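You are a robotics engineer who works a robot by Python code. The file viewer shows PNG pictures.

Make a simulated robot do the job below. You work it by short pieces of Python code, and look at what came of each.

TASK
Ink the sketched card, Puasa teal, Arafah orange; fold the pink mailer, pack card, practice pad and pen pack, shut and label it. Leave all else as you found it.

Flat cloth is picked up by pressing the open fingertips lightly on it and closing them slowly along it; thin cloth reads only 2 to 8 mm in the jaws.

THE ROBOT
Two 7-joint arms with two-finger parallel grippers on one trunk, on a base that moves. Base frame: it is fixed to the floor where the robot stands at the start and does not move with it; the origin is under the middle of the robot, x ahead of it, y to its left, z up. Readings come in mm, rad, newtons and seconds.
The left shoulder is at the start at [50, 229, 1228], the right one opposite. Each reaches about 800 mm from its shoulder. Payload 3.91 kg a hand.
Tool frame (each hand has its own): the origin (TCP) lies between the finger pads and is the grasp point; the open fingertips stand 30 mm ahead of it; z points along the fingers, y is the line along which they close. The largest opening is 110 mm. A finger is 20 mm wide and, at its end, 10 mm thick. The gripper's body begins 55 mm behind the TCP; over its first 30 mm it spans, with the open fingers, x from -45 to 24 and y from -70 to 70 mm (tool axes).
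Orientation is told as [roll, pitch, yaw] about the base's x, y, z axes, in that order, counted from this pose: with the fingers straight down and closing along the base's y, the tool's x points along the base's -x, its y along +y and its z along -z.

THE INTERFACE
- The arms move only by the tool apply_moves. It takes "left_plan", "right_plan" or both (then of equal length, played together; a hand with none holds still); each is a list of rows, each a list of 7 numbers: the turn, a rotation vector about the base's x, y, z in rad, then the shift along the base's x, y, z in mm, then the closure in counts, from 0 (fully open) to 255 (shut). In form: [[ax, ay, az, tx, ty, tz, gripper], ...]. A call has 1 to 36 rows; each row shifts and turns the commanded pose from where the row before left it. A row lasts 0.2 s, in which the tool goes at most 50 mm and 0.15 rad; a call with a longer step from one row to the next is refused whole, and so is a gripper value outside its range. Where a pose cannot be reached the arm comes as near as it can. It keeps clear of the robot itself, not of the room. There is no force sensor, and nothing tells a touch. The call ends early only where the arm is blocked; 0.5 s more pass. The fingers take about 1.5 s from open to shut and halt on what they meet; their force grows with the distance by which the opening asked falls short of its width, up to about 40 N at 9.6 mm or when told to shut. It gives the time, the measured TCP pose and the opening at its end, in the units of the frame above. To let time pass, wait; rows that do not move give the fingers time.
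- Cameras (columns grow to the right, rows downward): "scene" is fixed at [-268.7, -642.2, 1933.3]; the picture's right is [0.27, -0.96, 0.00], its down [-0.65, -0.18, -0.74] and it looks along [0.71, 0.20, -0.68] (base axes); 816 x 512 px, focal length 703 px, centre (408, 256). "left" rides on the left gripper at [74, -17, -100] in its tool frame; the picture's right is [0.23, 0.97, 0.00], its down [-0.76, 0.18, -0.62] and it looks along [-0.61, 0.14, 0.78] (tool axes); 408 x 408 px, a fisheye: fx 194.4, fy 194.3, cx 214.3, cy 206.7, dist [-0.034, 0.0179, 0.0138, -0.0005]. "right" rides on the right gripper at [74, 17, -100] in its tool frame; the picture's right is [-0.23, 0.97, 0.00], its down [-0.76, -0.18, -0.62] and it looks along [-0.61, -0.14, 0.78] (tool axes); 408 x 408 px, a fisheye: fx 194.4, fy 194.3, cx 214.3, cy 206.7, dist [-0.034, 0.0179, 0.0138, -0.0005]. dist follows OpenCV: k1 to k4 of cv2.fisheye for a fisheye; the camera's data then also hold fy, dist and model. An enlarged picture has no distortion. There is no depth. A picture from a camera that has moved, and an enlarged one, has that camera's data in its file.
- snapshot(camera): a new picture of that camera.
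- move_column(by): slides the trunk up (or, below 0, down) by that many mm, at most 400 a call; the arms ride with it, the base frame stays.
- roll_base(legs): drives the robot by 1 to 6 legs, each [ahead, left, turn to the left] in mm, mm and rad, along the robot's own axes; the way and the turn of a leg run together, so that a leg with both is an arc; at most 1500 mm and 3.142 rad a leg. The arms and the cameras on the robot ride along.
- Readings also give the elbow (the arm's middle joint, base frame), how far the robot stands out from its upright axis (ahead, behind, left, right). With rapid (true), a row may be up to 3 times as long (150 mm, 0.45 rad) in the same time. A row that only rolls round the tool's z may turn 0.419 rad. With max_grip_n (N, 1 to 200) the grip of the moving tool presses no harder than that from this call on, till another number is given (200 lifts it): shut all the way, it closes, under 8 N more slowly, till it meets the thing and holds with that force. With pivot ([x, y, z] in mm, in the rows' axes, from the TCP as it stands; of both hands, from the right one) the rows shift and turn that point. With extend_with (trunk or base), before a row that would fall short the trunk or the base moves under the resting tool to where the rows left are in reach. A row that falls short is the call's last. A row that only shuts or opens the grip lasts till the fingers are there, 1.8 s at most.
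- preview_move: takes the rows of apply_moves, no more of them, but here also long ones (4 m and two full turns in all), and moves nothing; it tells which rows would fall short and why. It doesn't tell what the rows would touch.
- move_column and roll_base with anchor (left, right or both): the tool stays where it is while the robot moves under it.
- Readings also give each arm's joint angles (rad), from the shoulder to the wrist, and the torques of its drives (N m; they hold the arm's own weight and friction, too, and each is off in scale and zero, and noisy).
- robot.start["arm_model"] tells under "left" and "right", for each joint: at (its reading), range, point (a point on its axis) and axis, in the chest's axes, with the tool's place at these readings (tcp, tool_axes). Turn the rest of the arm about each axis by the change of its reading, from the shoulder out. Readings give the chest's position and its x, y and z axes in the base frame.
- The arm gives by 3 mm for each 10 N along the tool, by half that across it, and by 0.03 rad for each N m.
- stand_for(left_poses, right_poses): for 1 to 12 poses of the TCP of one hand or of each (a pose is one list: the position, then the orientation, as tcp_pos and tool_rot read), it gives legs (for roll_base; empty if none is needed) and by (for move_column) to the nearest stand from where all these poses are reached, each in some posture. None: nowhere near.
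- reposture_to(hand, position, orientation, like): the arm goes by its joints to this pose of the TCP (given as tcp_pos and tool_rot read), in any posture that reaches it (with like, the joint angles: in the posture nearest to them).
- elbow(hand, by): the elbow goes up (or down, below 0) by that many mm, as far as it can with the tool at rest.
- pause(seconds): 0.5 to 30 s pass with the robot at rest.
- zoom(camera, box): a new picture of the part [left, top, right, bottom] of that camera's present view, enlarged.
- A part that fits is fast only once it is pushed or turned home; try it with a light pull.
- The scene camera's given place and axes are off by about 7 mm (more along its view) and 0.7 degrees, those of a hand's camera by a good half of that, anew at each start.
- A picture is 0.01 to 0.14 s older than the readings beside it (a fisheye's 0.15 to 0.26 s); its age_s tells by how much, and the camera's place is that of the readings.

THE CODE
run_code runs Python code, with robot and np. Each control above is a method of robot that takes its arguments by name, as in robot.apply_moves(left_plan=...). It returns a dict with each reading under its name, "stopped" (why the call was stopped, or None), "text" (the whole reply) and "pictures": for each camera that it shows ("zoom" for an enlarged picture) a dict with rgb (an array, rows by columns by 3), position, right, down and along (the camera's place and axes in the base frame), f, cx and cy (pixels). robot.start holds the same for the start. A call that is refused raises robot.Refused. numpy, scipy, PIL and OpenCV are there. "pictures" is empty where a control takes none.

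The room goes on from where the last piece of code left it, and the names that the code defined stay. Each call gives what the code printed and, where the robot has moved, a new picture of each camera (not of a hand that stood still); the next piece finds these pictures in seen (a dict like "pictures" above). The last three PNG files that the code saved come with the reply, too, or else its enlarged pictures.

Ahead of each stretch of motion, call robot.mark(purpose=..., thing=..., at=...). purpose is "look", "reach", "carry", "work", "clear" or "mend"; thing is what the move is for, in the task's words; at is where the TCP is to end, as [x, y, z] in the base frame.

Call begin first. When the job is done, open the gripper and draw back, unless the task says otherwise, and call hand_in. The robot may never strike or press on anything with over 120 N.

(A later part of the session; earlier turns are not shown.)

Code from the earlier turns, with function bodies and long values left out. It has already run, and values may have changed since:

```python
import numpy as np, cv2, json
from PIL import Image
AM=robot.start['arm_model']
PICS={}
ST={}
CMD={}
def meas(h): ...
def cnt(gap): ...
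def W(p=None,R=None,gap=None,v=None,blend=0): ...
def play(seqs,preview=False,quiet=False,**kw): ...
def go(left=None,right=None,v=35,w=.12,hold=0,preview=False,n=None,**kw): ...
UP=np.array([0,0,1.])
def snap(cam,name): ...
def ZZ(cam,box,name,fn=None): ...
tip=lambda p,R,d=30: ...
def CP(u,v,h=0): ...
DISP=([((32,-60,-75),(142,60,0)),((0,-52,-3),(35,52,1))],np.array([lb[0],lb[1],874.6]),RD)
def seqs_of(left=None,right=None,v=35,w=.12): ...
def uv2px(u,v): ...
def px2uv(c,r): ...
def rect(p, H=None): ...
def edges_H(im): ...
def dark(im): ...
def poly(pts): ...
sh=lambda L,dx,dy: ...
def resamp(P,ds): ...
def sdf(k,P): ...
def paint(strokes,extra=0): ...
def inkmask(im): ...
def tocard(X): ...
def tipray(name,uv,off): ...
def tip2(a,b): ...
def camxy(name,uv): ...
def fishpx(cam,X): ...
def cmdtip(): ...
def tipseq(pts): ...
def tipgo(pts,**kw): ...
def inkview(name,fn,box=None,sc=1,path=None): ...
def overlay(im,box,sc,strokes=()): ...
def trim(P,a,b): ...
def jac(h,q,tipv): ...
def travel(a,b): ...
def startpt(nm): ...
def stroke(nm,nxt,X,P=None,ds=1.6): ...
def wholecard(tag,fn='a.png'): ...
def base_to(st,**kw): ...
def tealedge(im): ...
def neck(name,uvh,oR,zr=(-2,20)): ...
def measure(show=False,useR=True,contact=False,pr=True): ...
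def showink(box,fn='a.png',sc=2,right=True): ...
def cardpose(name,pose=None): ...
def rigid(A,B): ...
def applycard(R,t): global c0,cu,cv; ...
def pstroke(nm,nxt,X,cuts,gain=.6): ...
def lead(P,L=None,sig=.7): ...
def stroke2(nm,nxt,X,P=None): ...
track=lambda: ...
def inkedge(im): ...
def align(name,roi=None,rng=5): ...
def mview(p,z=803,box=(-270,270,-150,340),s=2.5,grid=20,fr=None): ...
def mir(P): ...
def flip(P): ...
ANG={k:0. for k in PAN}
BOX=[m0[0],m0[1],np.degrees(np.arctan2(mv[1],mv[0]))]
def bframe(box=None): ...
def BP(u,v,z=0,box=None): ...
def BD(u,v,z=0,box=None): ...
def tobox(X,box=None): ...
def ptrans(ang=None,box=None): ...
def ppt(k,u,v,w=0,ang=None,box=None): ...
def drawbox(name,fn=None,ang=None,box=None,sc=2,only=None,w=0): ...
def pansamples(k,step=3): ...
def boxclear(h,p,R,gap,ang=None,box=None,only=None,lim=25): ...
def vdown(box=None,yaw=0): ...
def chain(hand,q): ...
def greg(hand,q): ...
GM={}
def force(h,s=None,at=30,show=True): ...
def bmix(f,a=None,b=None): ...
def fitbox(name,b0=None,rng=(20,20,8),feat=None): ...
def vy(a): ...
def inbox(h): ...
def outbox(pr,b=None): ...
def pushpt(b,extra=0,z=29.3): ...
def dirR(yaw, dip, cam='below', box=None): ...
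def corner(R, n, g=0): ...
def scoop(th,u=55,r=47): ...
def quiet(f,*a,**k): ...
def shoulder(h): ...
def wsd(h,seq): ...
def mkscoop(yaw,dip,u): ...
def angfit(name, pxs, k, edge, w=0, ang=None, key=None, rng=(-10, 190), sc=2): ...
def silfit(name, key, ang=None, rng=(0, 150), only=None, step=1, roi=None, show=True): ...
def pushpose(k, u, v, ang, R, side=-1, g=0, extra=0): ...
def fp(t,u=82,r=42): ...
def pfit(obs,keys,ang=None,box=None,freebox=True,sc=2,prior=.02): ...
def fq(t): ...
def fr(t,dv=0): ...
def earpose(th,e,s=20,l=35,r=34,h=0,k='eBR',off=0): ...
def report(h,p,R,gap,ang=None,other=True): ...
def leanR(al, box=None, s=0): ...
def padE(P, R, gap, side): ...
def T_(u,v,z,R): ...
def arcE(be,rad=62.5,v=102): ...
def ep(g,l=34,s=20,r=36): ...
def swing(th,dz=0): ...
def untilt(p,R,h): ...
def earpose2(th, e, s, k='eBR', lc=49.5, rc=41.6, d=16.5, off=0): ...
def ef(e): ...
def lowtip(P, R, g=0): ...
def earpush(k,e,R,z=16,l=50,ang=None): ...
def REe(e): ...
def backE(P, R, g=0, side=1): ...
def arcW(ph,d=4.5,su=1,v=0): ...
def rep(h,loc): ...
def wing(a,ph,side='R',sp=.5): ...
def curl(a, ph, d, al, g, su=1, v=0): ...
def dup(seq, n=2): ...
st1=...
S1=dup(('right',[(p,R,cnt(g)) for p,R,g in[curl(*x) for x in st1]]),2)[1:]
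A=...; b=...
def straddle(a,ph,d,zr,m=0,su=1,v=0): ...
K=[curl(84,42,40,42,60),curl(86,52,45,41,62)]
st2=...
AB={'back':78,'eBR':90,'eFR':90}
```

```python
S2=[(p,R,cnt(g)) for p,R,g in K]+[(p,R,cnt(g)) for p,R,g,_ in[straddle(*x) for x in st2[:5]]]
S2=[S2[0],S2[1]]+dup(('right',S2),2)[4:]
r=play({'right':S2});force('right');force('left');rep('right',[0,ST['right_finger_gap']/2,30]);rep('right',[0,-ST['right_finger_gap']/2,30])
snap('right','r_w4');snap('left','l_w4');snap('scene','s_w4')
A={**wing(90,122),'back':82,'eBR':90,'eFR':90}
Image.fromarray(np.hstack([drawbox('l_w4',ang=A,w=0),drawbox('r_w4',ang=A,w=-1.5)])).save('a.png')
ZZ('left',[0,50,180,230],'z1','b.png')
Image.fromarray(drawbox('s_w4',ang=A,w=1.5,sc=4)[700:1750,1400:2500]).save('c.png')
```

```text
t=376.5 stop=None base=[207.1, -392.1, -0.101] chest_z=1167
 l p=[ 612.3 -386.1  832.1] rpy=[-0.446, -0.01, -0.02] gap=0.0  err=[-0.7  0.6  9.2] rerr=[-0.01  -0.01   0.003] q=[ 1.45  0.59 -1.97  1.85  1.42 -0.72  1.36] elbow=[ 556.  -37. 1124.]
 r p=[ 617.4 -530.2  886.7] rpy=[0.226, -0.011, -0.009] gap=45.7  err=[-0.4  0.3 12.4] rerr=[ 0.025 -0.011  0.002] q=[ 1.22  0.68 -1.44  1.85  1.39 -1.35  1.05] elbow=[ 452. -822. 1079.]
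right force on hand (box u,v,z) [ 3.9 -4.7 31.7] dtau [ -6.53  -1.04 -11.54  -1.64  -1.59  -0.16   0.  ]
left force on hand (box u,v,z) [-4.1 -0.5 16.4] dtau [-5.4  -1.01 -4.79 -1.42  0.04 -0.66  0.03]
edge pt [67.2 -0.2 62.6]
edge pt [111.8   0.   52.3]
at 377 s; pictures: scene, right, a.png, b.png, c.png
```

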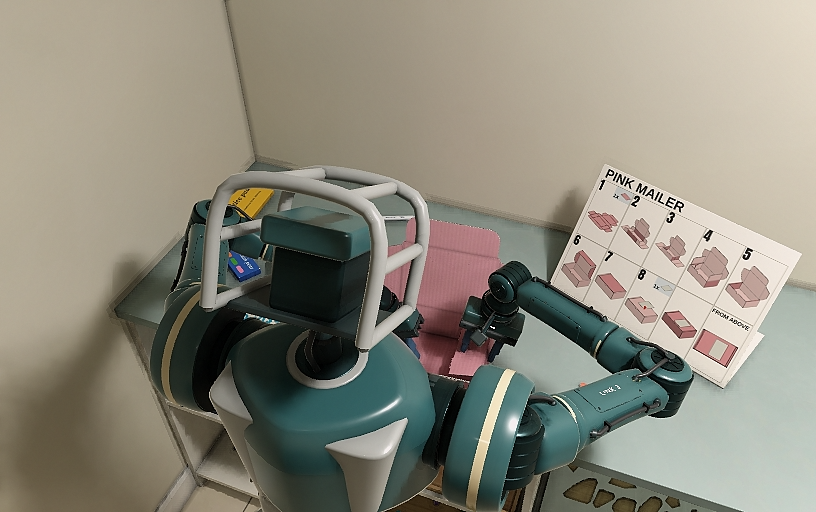

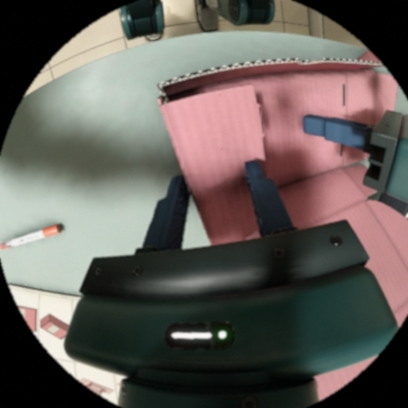

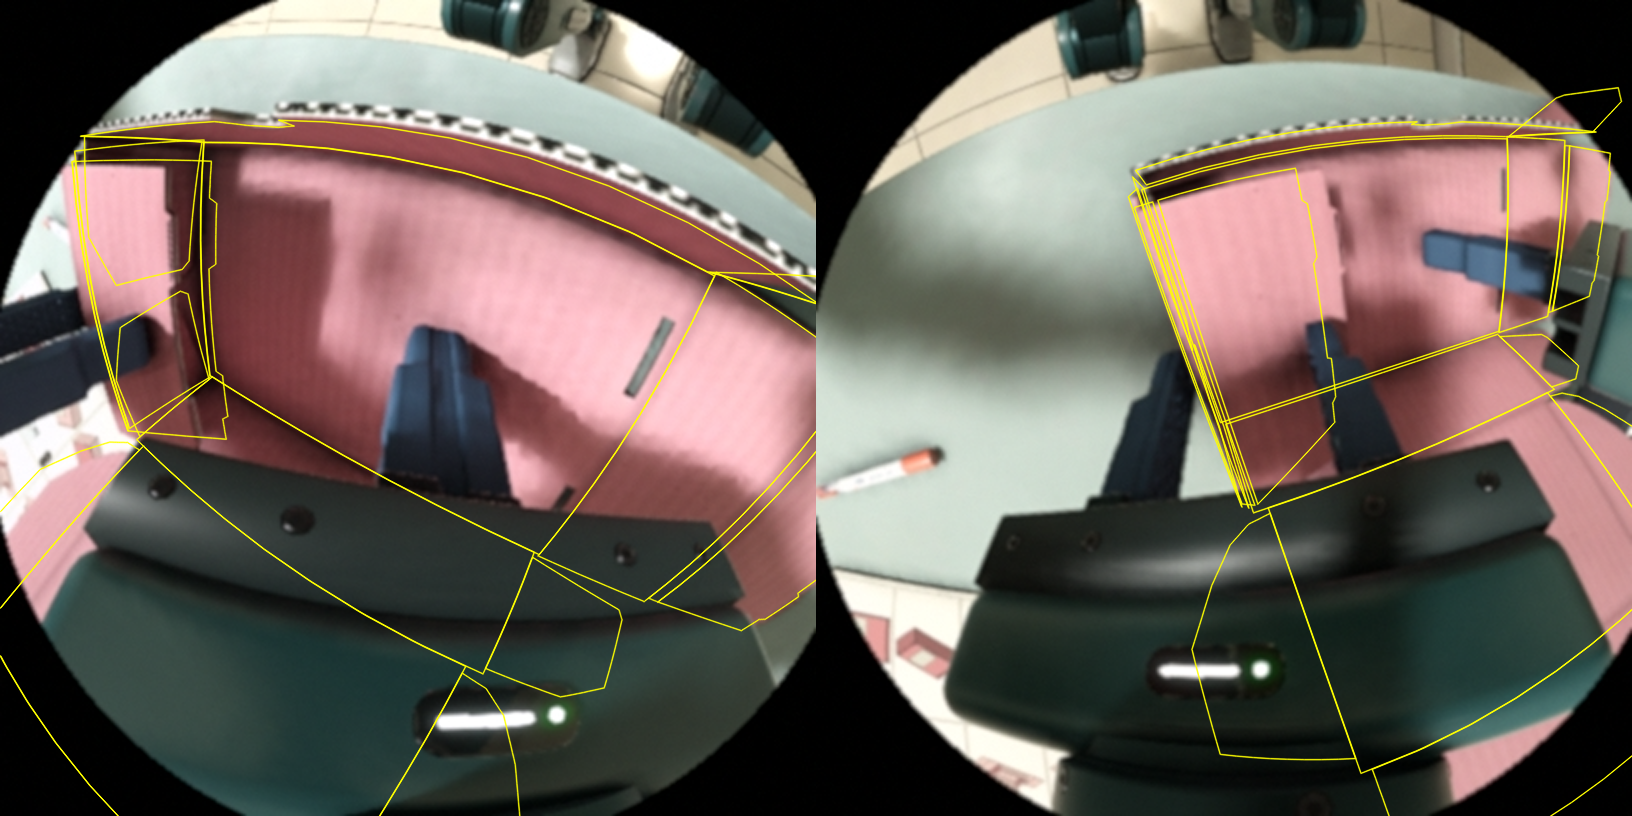

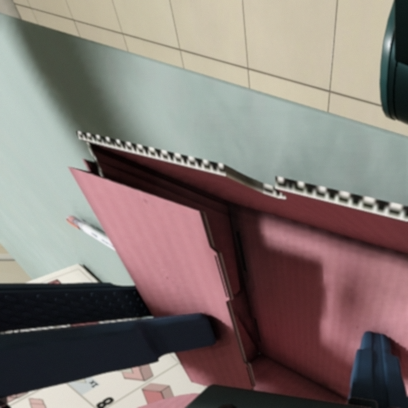

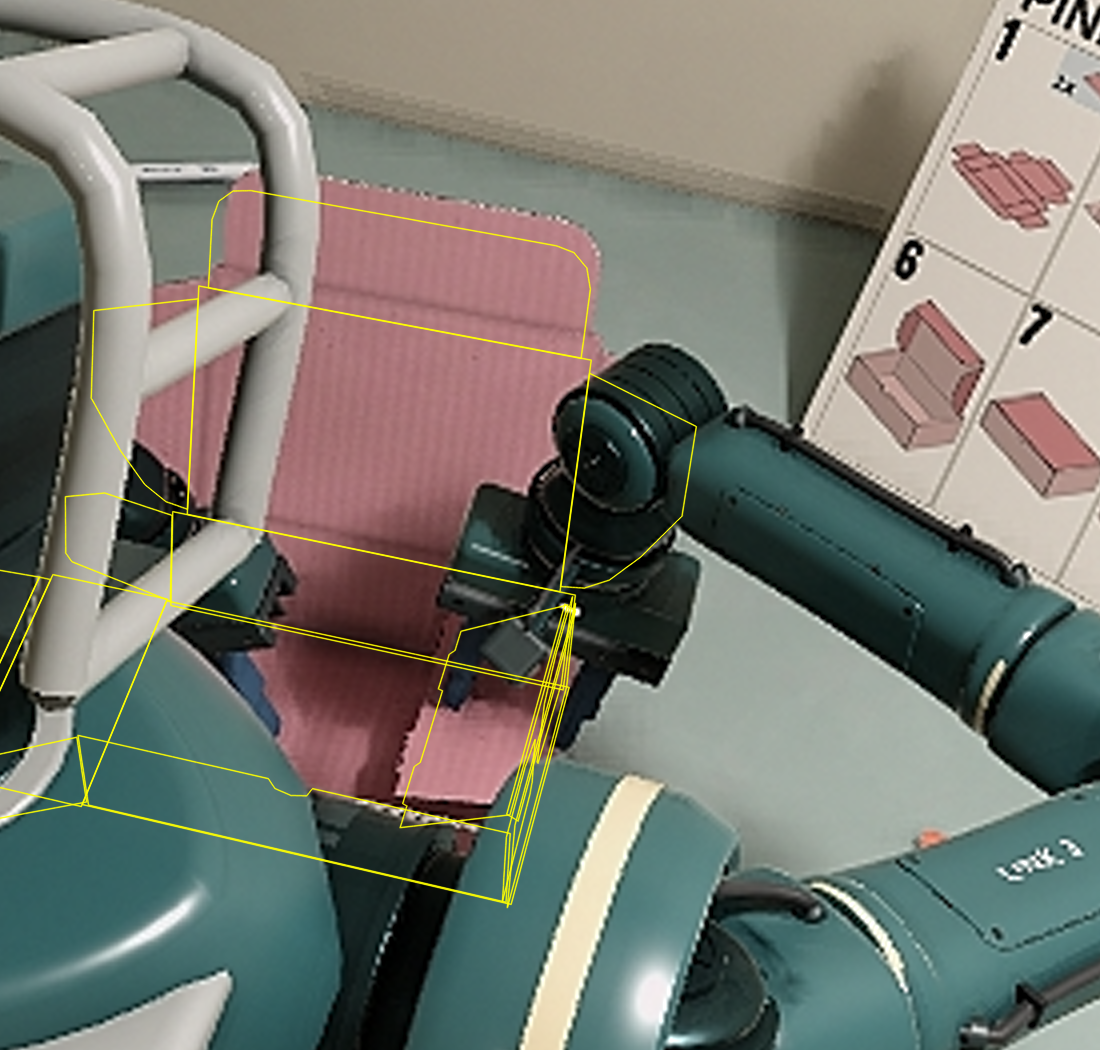

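```python
def bright(n,g=.55): return np.uint8(255*(PICS[n]['rgb']/255.)**g)
ZZ('left',[40,120,150,230],'z1');ZZ('left',[20,55,100,135],'z2');ZZ('right',[140,70,200,130],'z3');ZZ('right',[170,180,270,280],'z4')
Image.fromarray(np.vstack([np.hstack([cv2.resize(bright(n),None,fx=2,fy=2,interpolation=cv2.INTER_CUBIC) for n in r_]) for r_ in(('z1','z2'),('z3','z4'))])).save('a.png')
def wrench(h,at=30):
    s=ST;q=np.array(s[h+'_joint angles']);x=GM[h];dt=(np.array(s[h+'_joint torques'])-x[35:42])/(1+x[28:35])-greg(h,q)@x[:28]
    P,A,Ts,p=chain(h,q);R=Ts[-1][:3,:3]@np.array(AM[h]['tool_axes']).T;p=p+R[:,2]*at/1000
    J=np.c_[np.cross(A,p-P),A];sg=np.array([.6,.6,.4,.4,.15,.15,.1]);w=-np.linalg.lstsq(J/sg[:,None],dt/sg,rcond=None)[0];M=bframe()[1].T@np.array(s['chest axes']).T
    print(h,'F',np.round(M@w[:3],1),'M',np.round(M@w[3:],2))
wrench('right')
```

```text
right F [ 7.6  0.8 30.7] M [-1.57  1.27  0.36]
at 377 s; pictures: a.png
```

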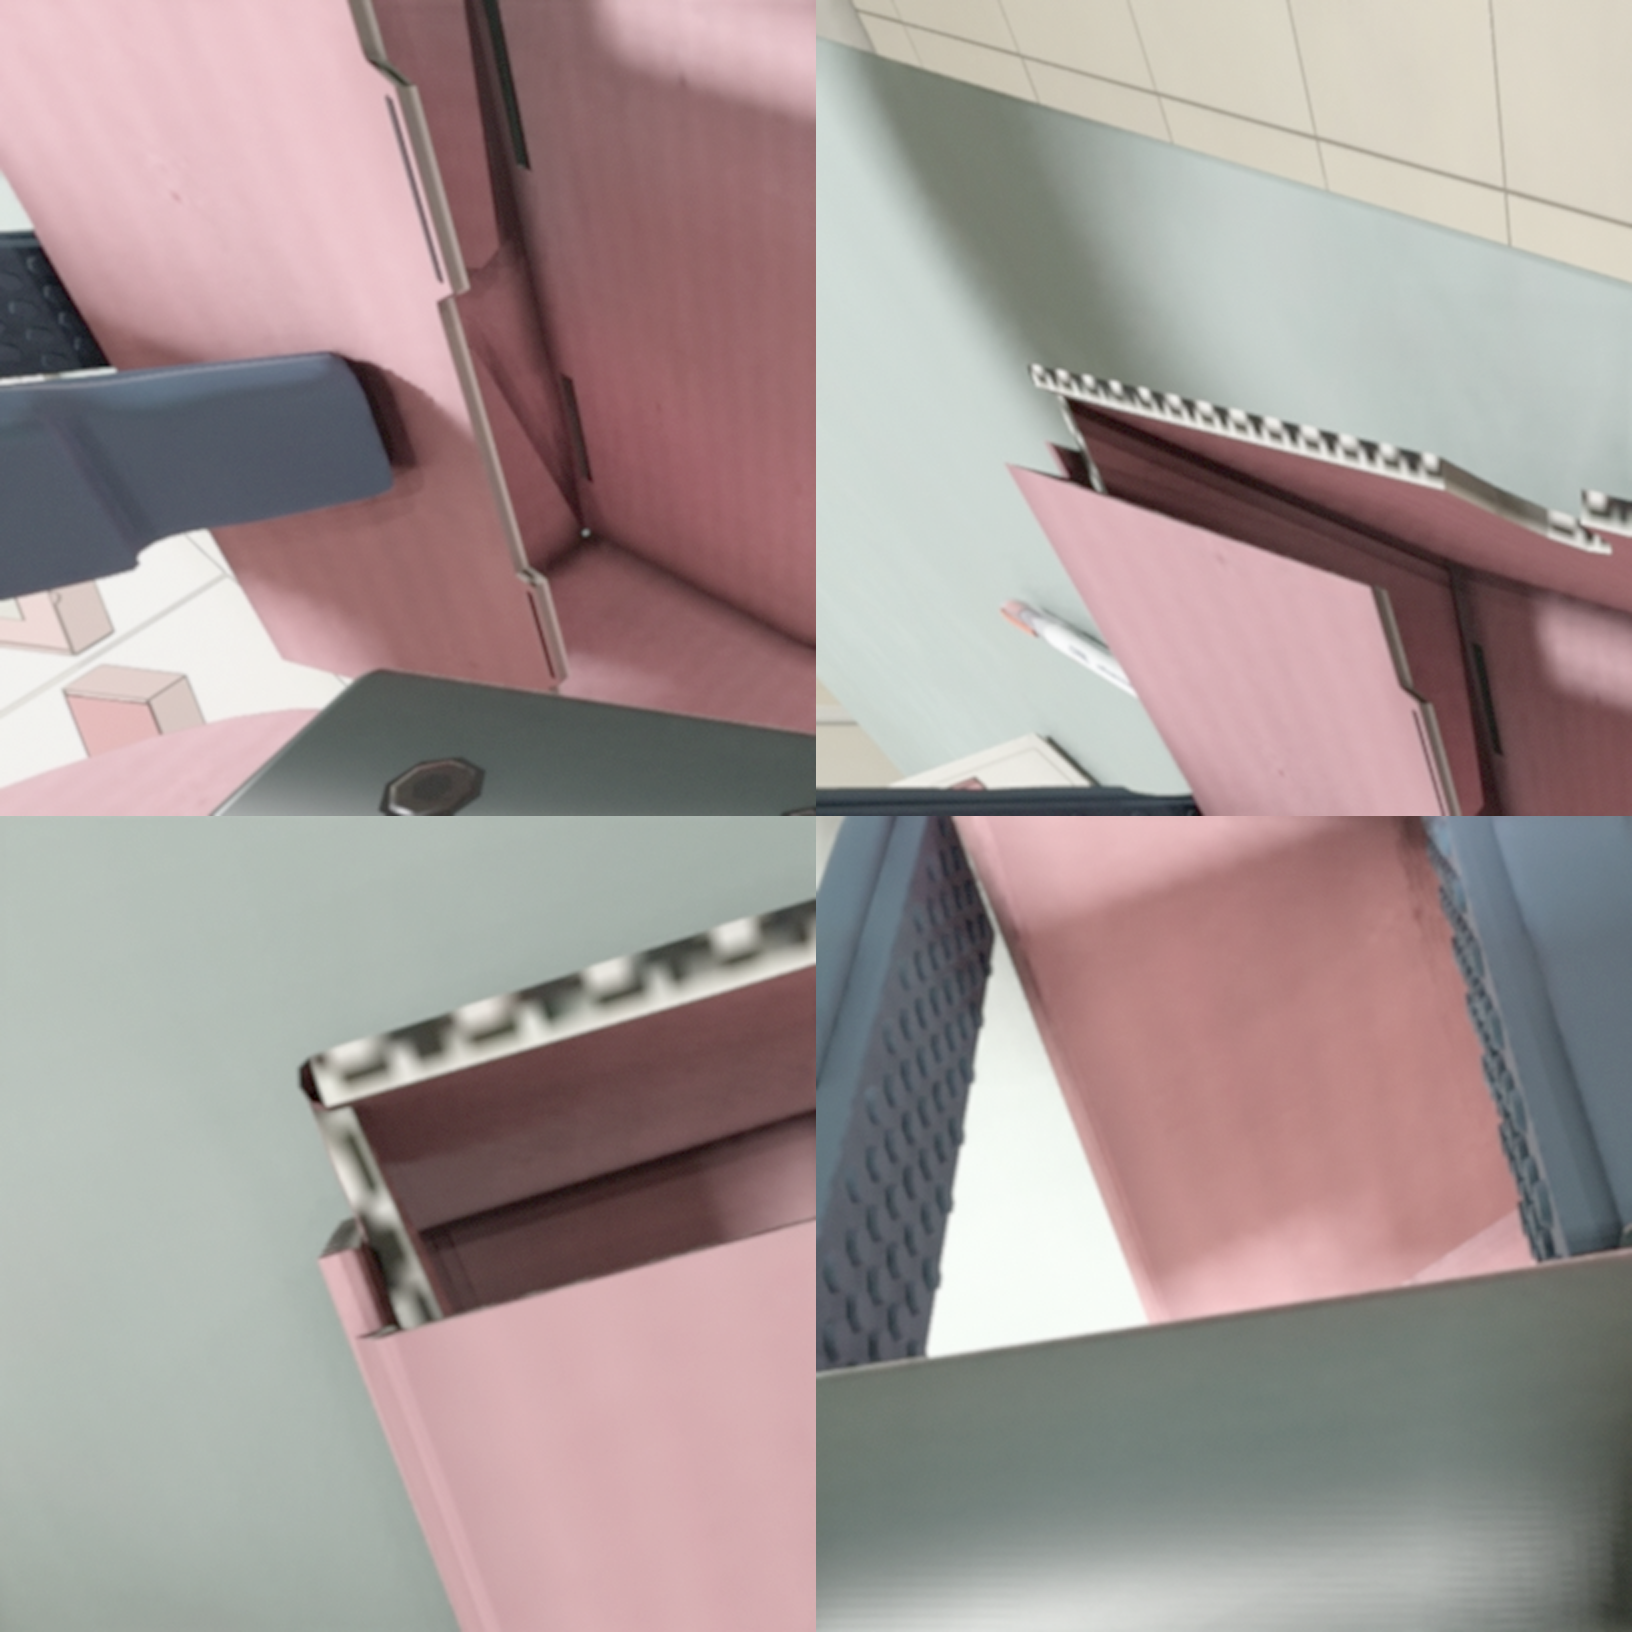

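```python
b,A=pfit([('z2',[(1007-816,464)],'iR',[(183,-69)],-1.5),('z2',[(1372-816,587)],'iR',[(246,-65.7)],-1.5),('z2',[(1047-816,443)],'oR',[(176.5,-72.8)],0),('z1',[(284,660)],'iR',[(183,69)],-1.5),('z1',[(437,300)],'iR',[(246,-24)],-1.5),('z1',[(516,571)],'iR',[(246,24)],-1.5),
 ('z3',[(320,443)],'oR',[(176.5,-72.8)],-1.5),('z3',[(398,514)],'iR',[(183,-69)],-1.5),('z3',[(358,520)],'sR',[(177,-69)],-1.5),('r_w4',[(1324-816,170)],'iR',[(246,-65.7)],-1.5),('z1',[(585,533)],'base',[(110,72.5)],1.5),('z1',[(575,428)],'base',[(104.4,38)],1.2),('z2',[(1487-816,700)],'base',[(104.4,-38)],1.2),
 ('z1',[(490,380),(540,455)],'eBR',[(108,74.5),(171,74.5)],1.5),('s_w4',[((1400+450)/2,(700+308)/2)],'lid',[(-100,276),(100,276)],1.5),('z3',[(560,1032-816+0)],'front',[(-108,-135.7),(108,-135.7)],1.5)],['oR','sR','iR','back','eBR','front'],{'oR':90,'sR':30,'iR':70,'back':74,'eBR':88})
Image.fromarray(np.vstack([np.hstack([drawbox(n,ang=A,box=b,w=w_,only=['oR','sR','iR','eBR','eFR','back']) for n in r_]) for r_,w_ in((('z1','z2'),-1.5),(('z3','z4'),-1.5))])).save('a.png')
for k,pts in(('oR',[(176.5,0)]),('sR',[(183,0)]),('iR',[(246,0)]),('eBR',[(108,134),(150,131.5),(175,118.5),(171,74.5)]),('eFR',[(108,-134),(150,-131.5),(175,-118.5)])):
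    print(k,[np.round(tobox(ppt(k,*q,0,A,b),b),1).tolist() for q in pts])
print(boxclear('right',*meas('right'),45.7,A,b))
```

```text
box [ 619.  -436.    -0.4] {'oR': 92.5, 'sR': 9.4, 'iR': 93.7, 'back': 74.9, 'eBR': 88.3, 'front': 81.2} res [-3.9 -1.  -0.3  1.2  3.8  1.7  0.4  1.9  0.6  1.   1.6  2.7  1.2  0.7  0.1 -0.4 -3.4 -1.9 -0.2 -0.4 -0.5 -1.   0.9  0.4 -0.2  0.5 -0.5  1.  -0.  -0. ]
oR [[107.9, 0.0, 67.1]]
sR [[106.6, -0.0, 73.5]]
iR [[45.9, 0.0, 56.6]]
eBR [[108.0, 87.8, 61.8], [109.2, 46.6, 70.4], [110.0, 19.1, 64.3], [109.9, 11.5, 20.8]]
eFR [[108.0, -81.1, 63.3], [111.8, -39.3, 67.2], [114.1, -12.8, 58.2]]
{'eFR': 0.9, 'eBR': 6.4, 'oR': 0.6, 'sR': 3.8, 'iR': 0.2}
at 377 s; pictures: a.png
```

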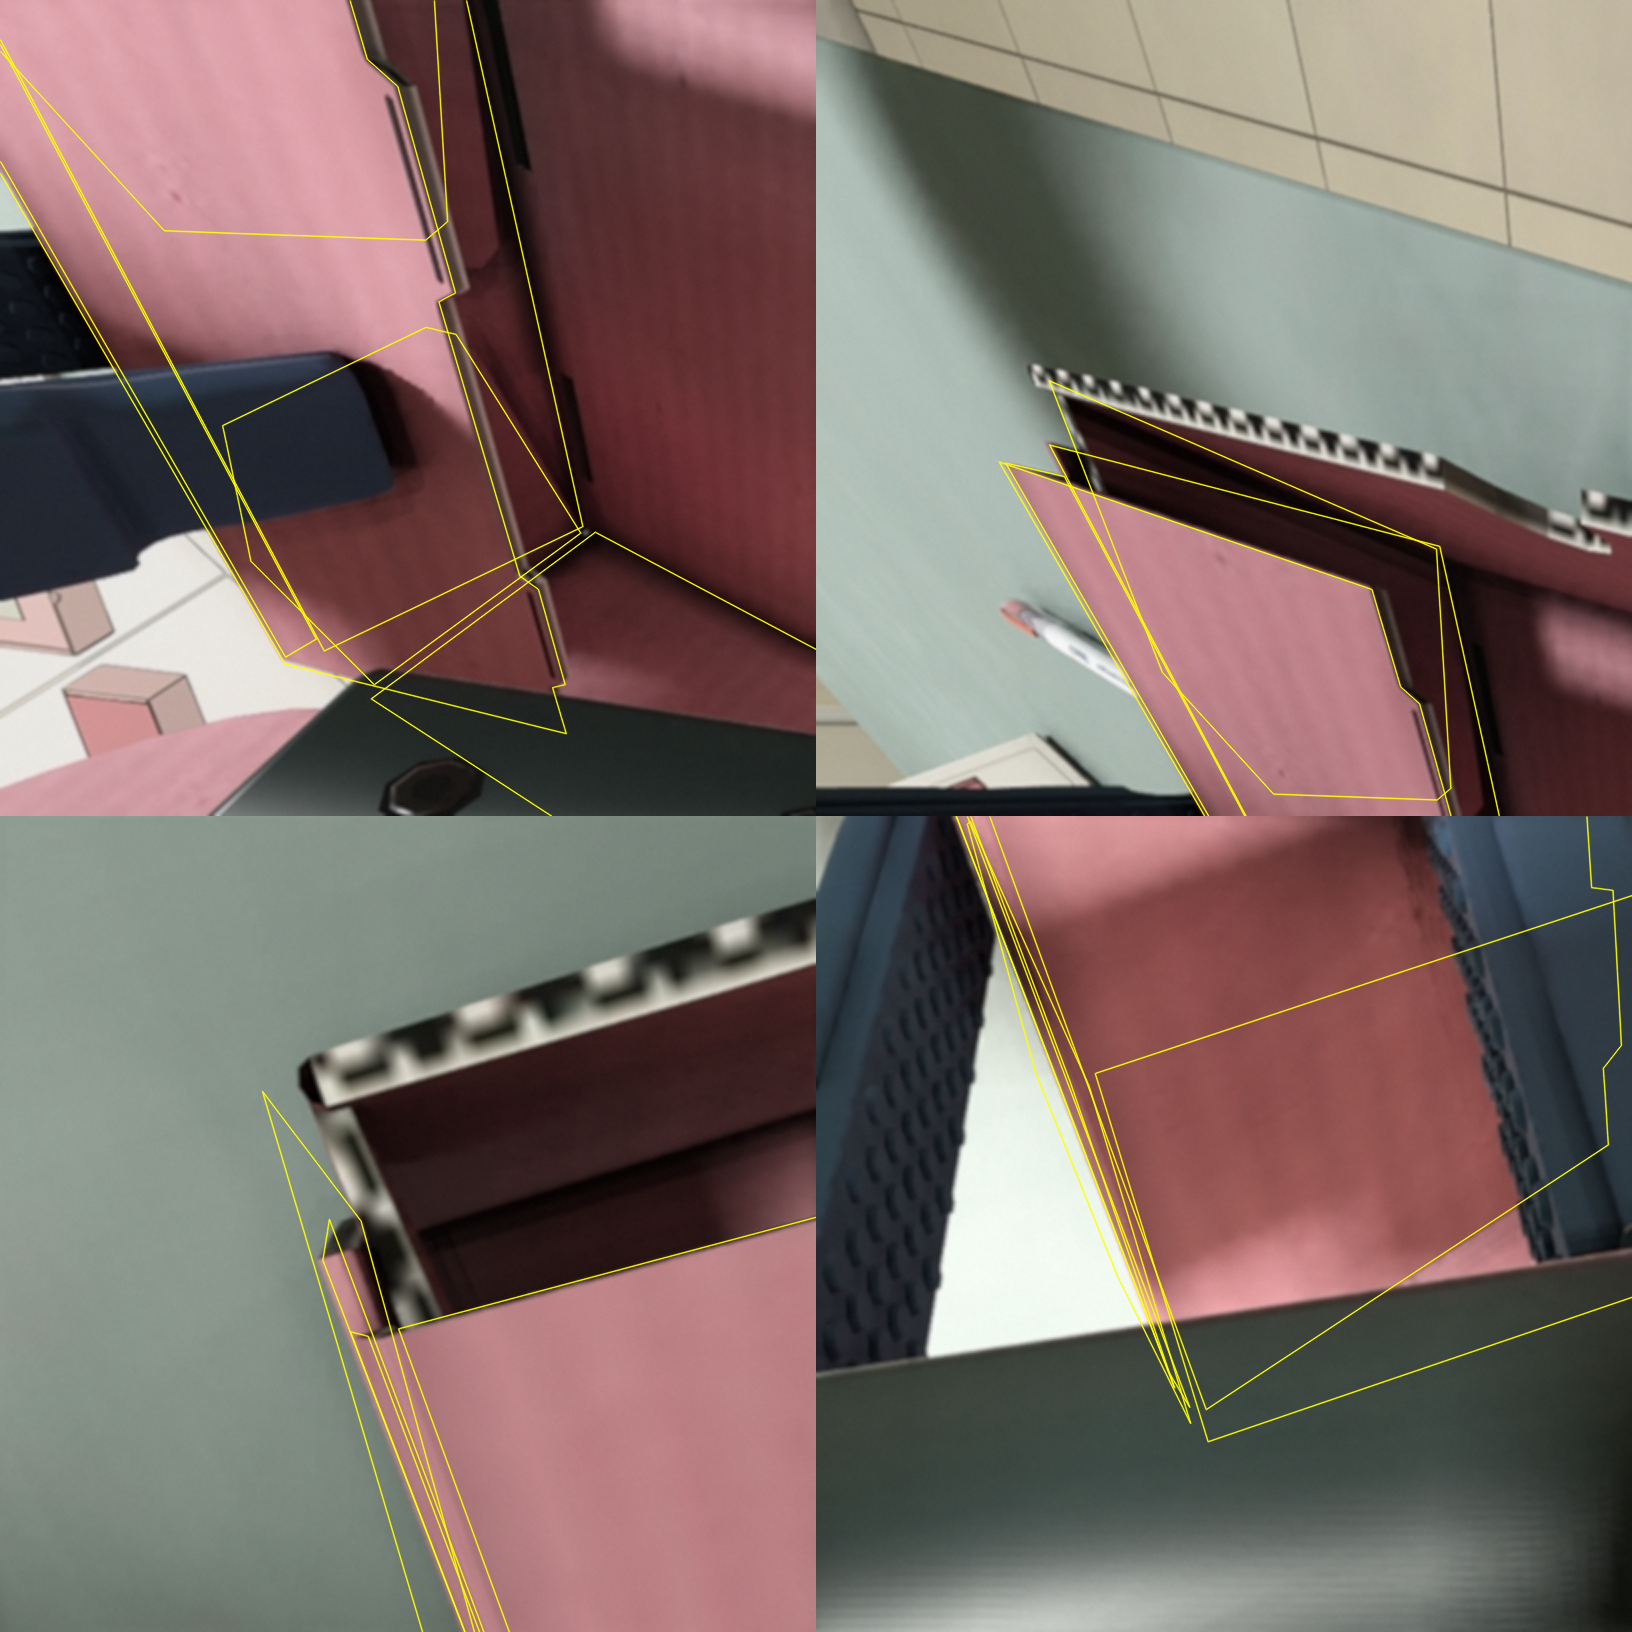

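```python
BOX[:]=[618.8,-435.0,-0.5];ANG.update({'oR':92,'sR':10,'iR':93,'back':74.5,'eBR':90,'eFR':90,'front':81.5})
ZZ('left',[90,220,200,330],'z1') if 0 else None
RLp=leanR(-25)
def lt(u,v,z,R): return tip(BP(u,v,z),R)
wl=[W(lt(-42,-12,45,RLp),RLp,0,v=25,blend=15),W(lt(-25,-60,86,RLp),RLp,0,blend=12),W(lt(-18,-102,82,RLp),RLp,0,blend=10),W(lt(-15,-102,50,RLp),RLp,0,v=20,blend=4),W(lt(-15,-80.5,50,RLp),RLp,0,v=6)]
for p,R,c in seqs_of(wl,None)['left']: print(np.round(tobox(p+30*R[:,2])),report('left',p,R,0))
r=go(left=wl,preview=True)
for e,s in((-13,52),(-13,58),(5,55),(10,58),(20,56)):
    p,R=earpose2(74.5,e,s,k='eBL');print(e,s,np.round(tobox(p)),report('left',p,R,24,{'eBL':e}))
p,R=earpose2(90,10,56,k='eBL');print(report('left',p,R,3,{'eBL':10,'back':90}))
print(np.round(tobox(np.array([lBL,lBR,lTR]))),DISP)
```

```text
[-37.  -8.   8.] {'z': 3, 'sheet': 356, 'pen': 321, 'disp': 162, 'oth': 76, 'ws': 398, 'box': {'base': 1.6}}
[-40. -11.  32.] {'z': 28, 'sheet': 368, 'pen': 325, 'disp': 167, 'oth': 70, 'ws': 385, 'box': {}}
[-37. -25.  57.] {'z': 52, 'sheet': 381, 'pen': 325, 'disp': 184, 'oth': 64, 'ws': 364, 'box': {}}
[-28. -51.  78.] {'z': 74, 'sheet': 400, 'pen': 323, 'disp': 211, 'oth': 60, 'ws': 340, 'box': {}}
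[-21. -82.  84.] {'z': 80, 'sheet': 424, 'pen': 324, 'disp': 235, 'oth': 60, 'ws': 314, 'box': {'front': 14.5}}
[ -17. -102.   71.] {'z': 67, 'sheet': 437, 'pen': 323, 'disp': 246, 'oth': 62, 'ws': 304, 'box': {'front': 9.8}}
[ -15. -102.   52.] {'z': 48, 'sheet': 431, 'pen': 318, 'disp': 241, 'oth': 58, 'ws': 312, 'box': {'front': 9.2}}
[-15. -95.  50.] {'z': 46, 'sheet': 425, 'pen': 316, 'disp': 236, 'oth': 55, 'ws': 318, 'box': {'front': 2.6}}
[-15. -89.  50.] {'z': 46, 'sheet': 421, 'pen': 314, 'disp': 232, 'oth': 54, 'ws': 322, 'box': {'front': -3.2}}
[-15. -83.  50.] {'z': 46, 'sheet': 416, 'pen': 313, 'disp': 229, 'oth': 53, 'ws': 327, 'box': {'front': -4.5}}
[-15. -81.  50.] {'z': 46, 'sheet': 414, 'pen': 312, 'disp': 227, 'oth': 52, 'ws': 329, 'box': {'front': -4.5}}
11 rows; every row is in reach
-13 52 [-164.   98.   48.] {'z': 15, 'sheet': 377, 'pen': 436, 'disp': -9, 'oth': 210, 'ws': 540, 'box': {'eBL': 10.5}}
-13 58 [-163.   98.   49.] {'z': 14, 'sheet': 378, 'pen': 437, 'disp': -9, 'oth': 211, 'ws': 536, 'box': {'eBL': 10.5, 'dL': 9.2}}
5 55 [-165.   81.   54.] {'z': 18, 'sheet': 388, 'pen': 434, 'disp': 18, 'oth': 201, 'ws': 486, 'box': {'eBL': 10.5}}
10 58 [-164.   76.   55.] {'z': 19, 'sheet': 392, 'pen': 432, 'disp': 35, 'oth': 199, 'ws': 473, 'box': {'eBL': 10.5, 'dL': 11.1}}
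20 56 [-162.   67.   58.] {'z': 22, 'sheet': 396, 'pen': 426, 'disp': 44, 'oth': 191, 'ws': 445, 'box': {'eBL': 10.5}}
{'z': 24, 'sheet': 400, 'pen': 433, 'disp': 52, 'oth': 201, 'ws': 419, 'box': {'eBL': -0.0, 'dL': 14.5}}
Traceback (most recent call last):
  File "code164", line 11, in <module>
    print(np.round(tobox(np.array([lBL,lBR,lTR]))),DISP)
                                   ^^^
NameError: name 'lBL' is not defined
at 377 s; pictures: scene
```

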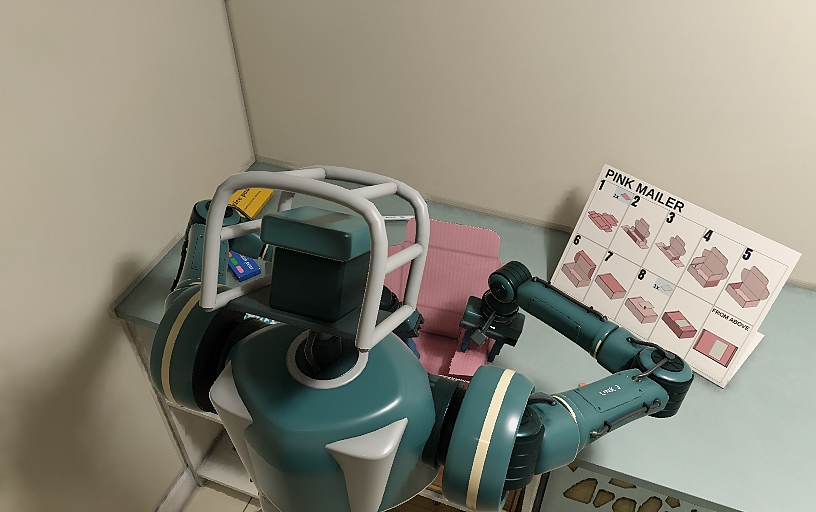

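```python
robot.mark(purpose='mend',thing='pink mailer front wall',at=list(map(float,wl[-1]['p'])))
s=seqs_of(wl,None);pr=CMD['right'][0]
s['right']=[(pr+UP*6*min(1,(i+1)/3),CMD['right'][1],CMD['right'][2]) for i in range(len(s['left']))]
r=play(s);force('left');wrench('right')
snap('right','r_w5');snap('left','l_w5')
A={'front':90}
Image.fromarray(np.hstack([drawbox('l_w5',ang=A,w=0),drawbox('r_w5',ang=A,w=0)])).save('a.png')
```

```text
t=379.2 stop=None base=[207.2, -392.1, -0.101] chest_z=1167
 l p=[ 535.9 -406.2  877.8] rpy=[-0.441, -0.001, -0.009] gap=0.0  err=[-2.6  0.4  0.6] rerr=[-0.005 -0.001 -0.   ] q=[ 1.53  0.57 -1.96  2.15  1.22 -0.82  1.76] elbow=[ 563.  -40. 1147.]
 r p=[ 617.1 -530.3  883.2] rpy=[0.207, -0.008, -0.012] gap=45.1  err=[-0.7  0.2  2.9] rerr=[ 0.006 -0.008 -0.002] q=[ 1.22  0.66 -1.45  1.84  1.37 -1.36  1.07] elbow=[ 455. -823. 1084.]
left force on hand (box u,v,z) [ 0.4 -3.7 -1.2] dtau [ 2.12  0.69  0.79 -2.2  -0.3  -0.1  -0.04]
right F [ 2.6  1.5 10. ] M [-0.41  0.17  0.08]
at 379 s; pictures: scene, right, left, a.png
```

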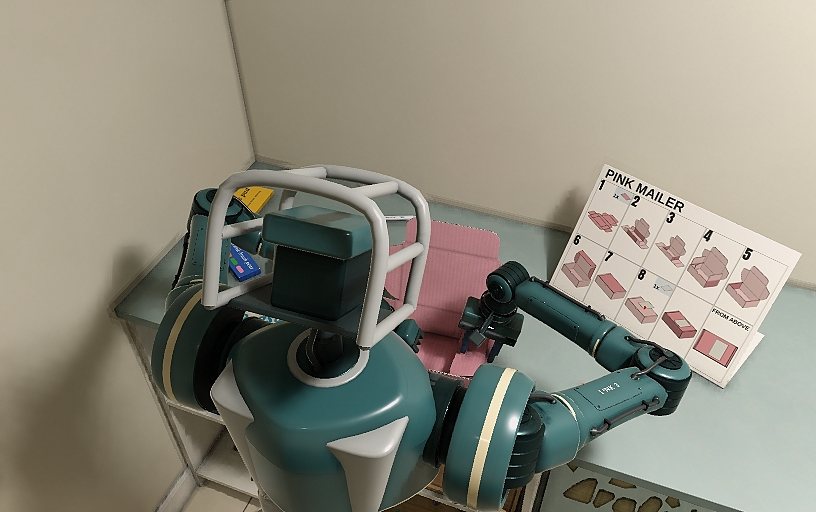

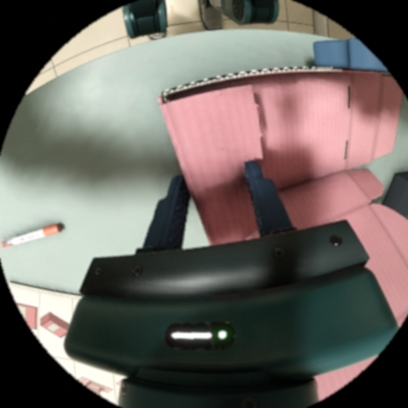

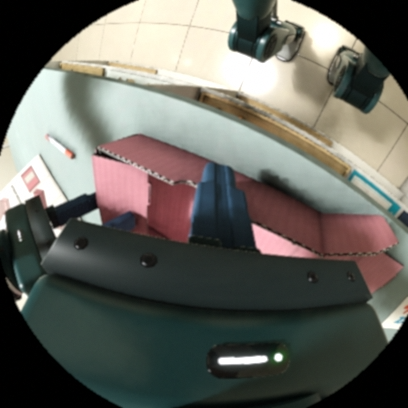

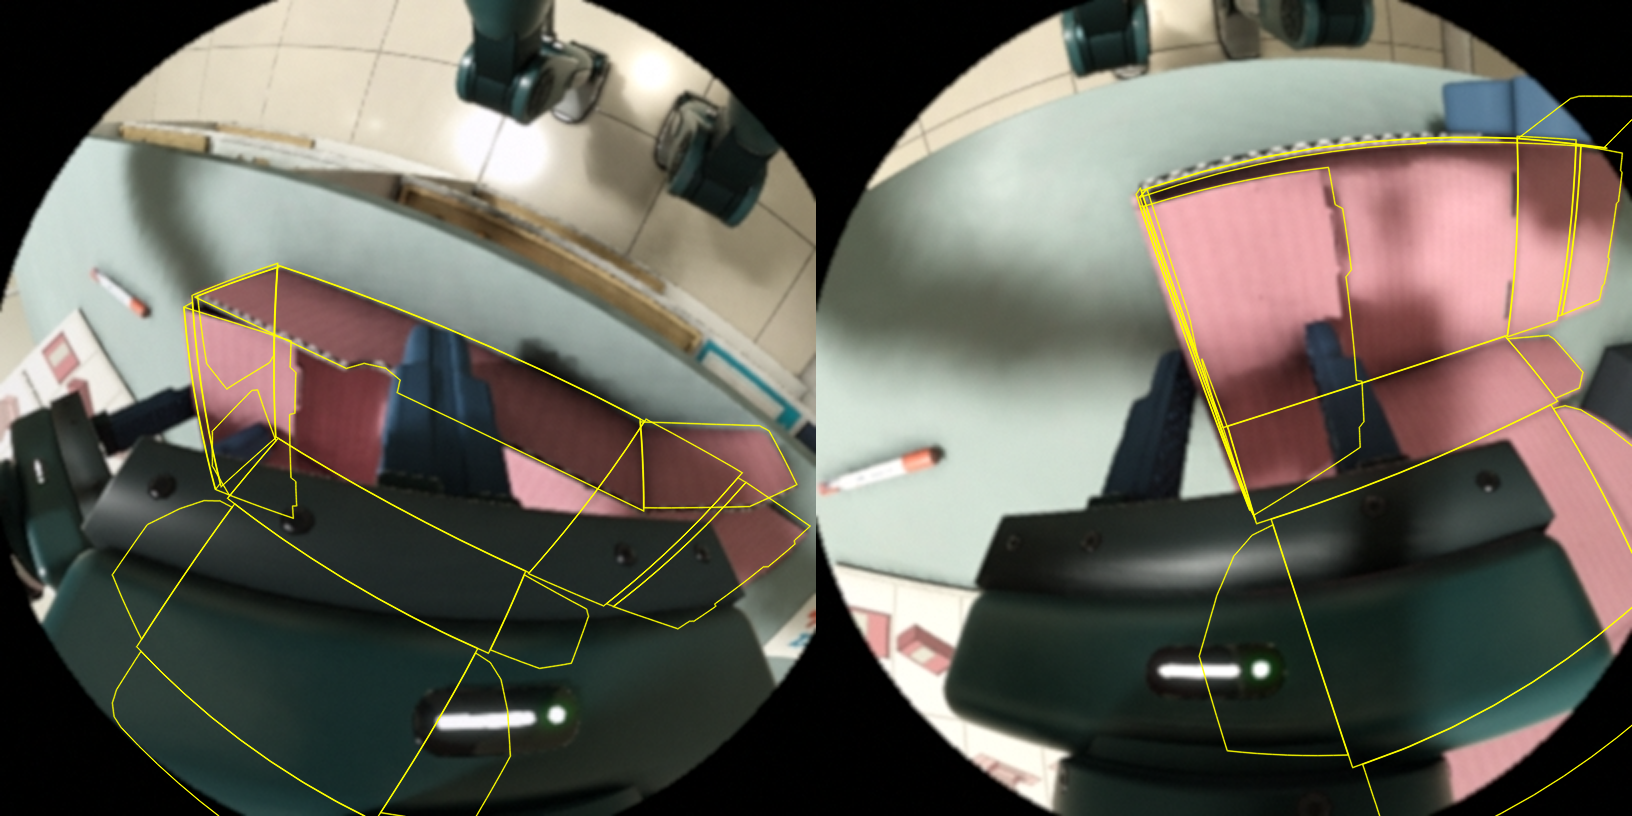

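```python
ZZ('left',[80,120,170,210],'z1');ZZ('right',[140,70,200,130],'z3');ZZ('right',[150,60,290,200],'z4');ZZ('scene',[400,230,540,390],'z2')
print(PICS['z2']['rgb'].shape)
Image.fromarray(np.hstack([cv2.resize(bright(n,.7),None,fx=2,fy=2,interpolation=cv2.INTER_CUBIC) for n in('z1','z3')])).save('a.png')
A={'front':89,'oR':90,'sR':20,'iR':92}
Image.fromarray(np.hstack([drawbox(n,ang=A,w=-1.5,only=['oR','sR','iR','eBR','eFR','back','front']) for n in('z1','z4')])).save('b.png')
drawbox('z2','c.png',ang=A,w=1.5)
```

```text
(512, 816, 3)
at 379 s; pictures: a.png, b.png, c.png
```

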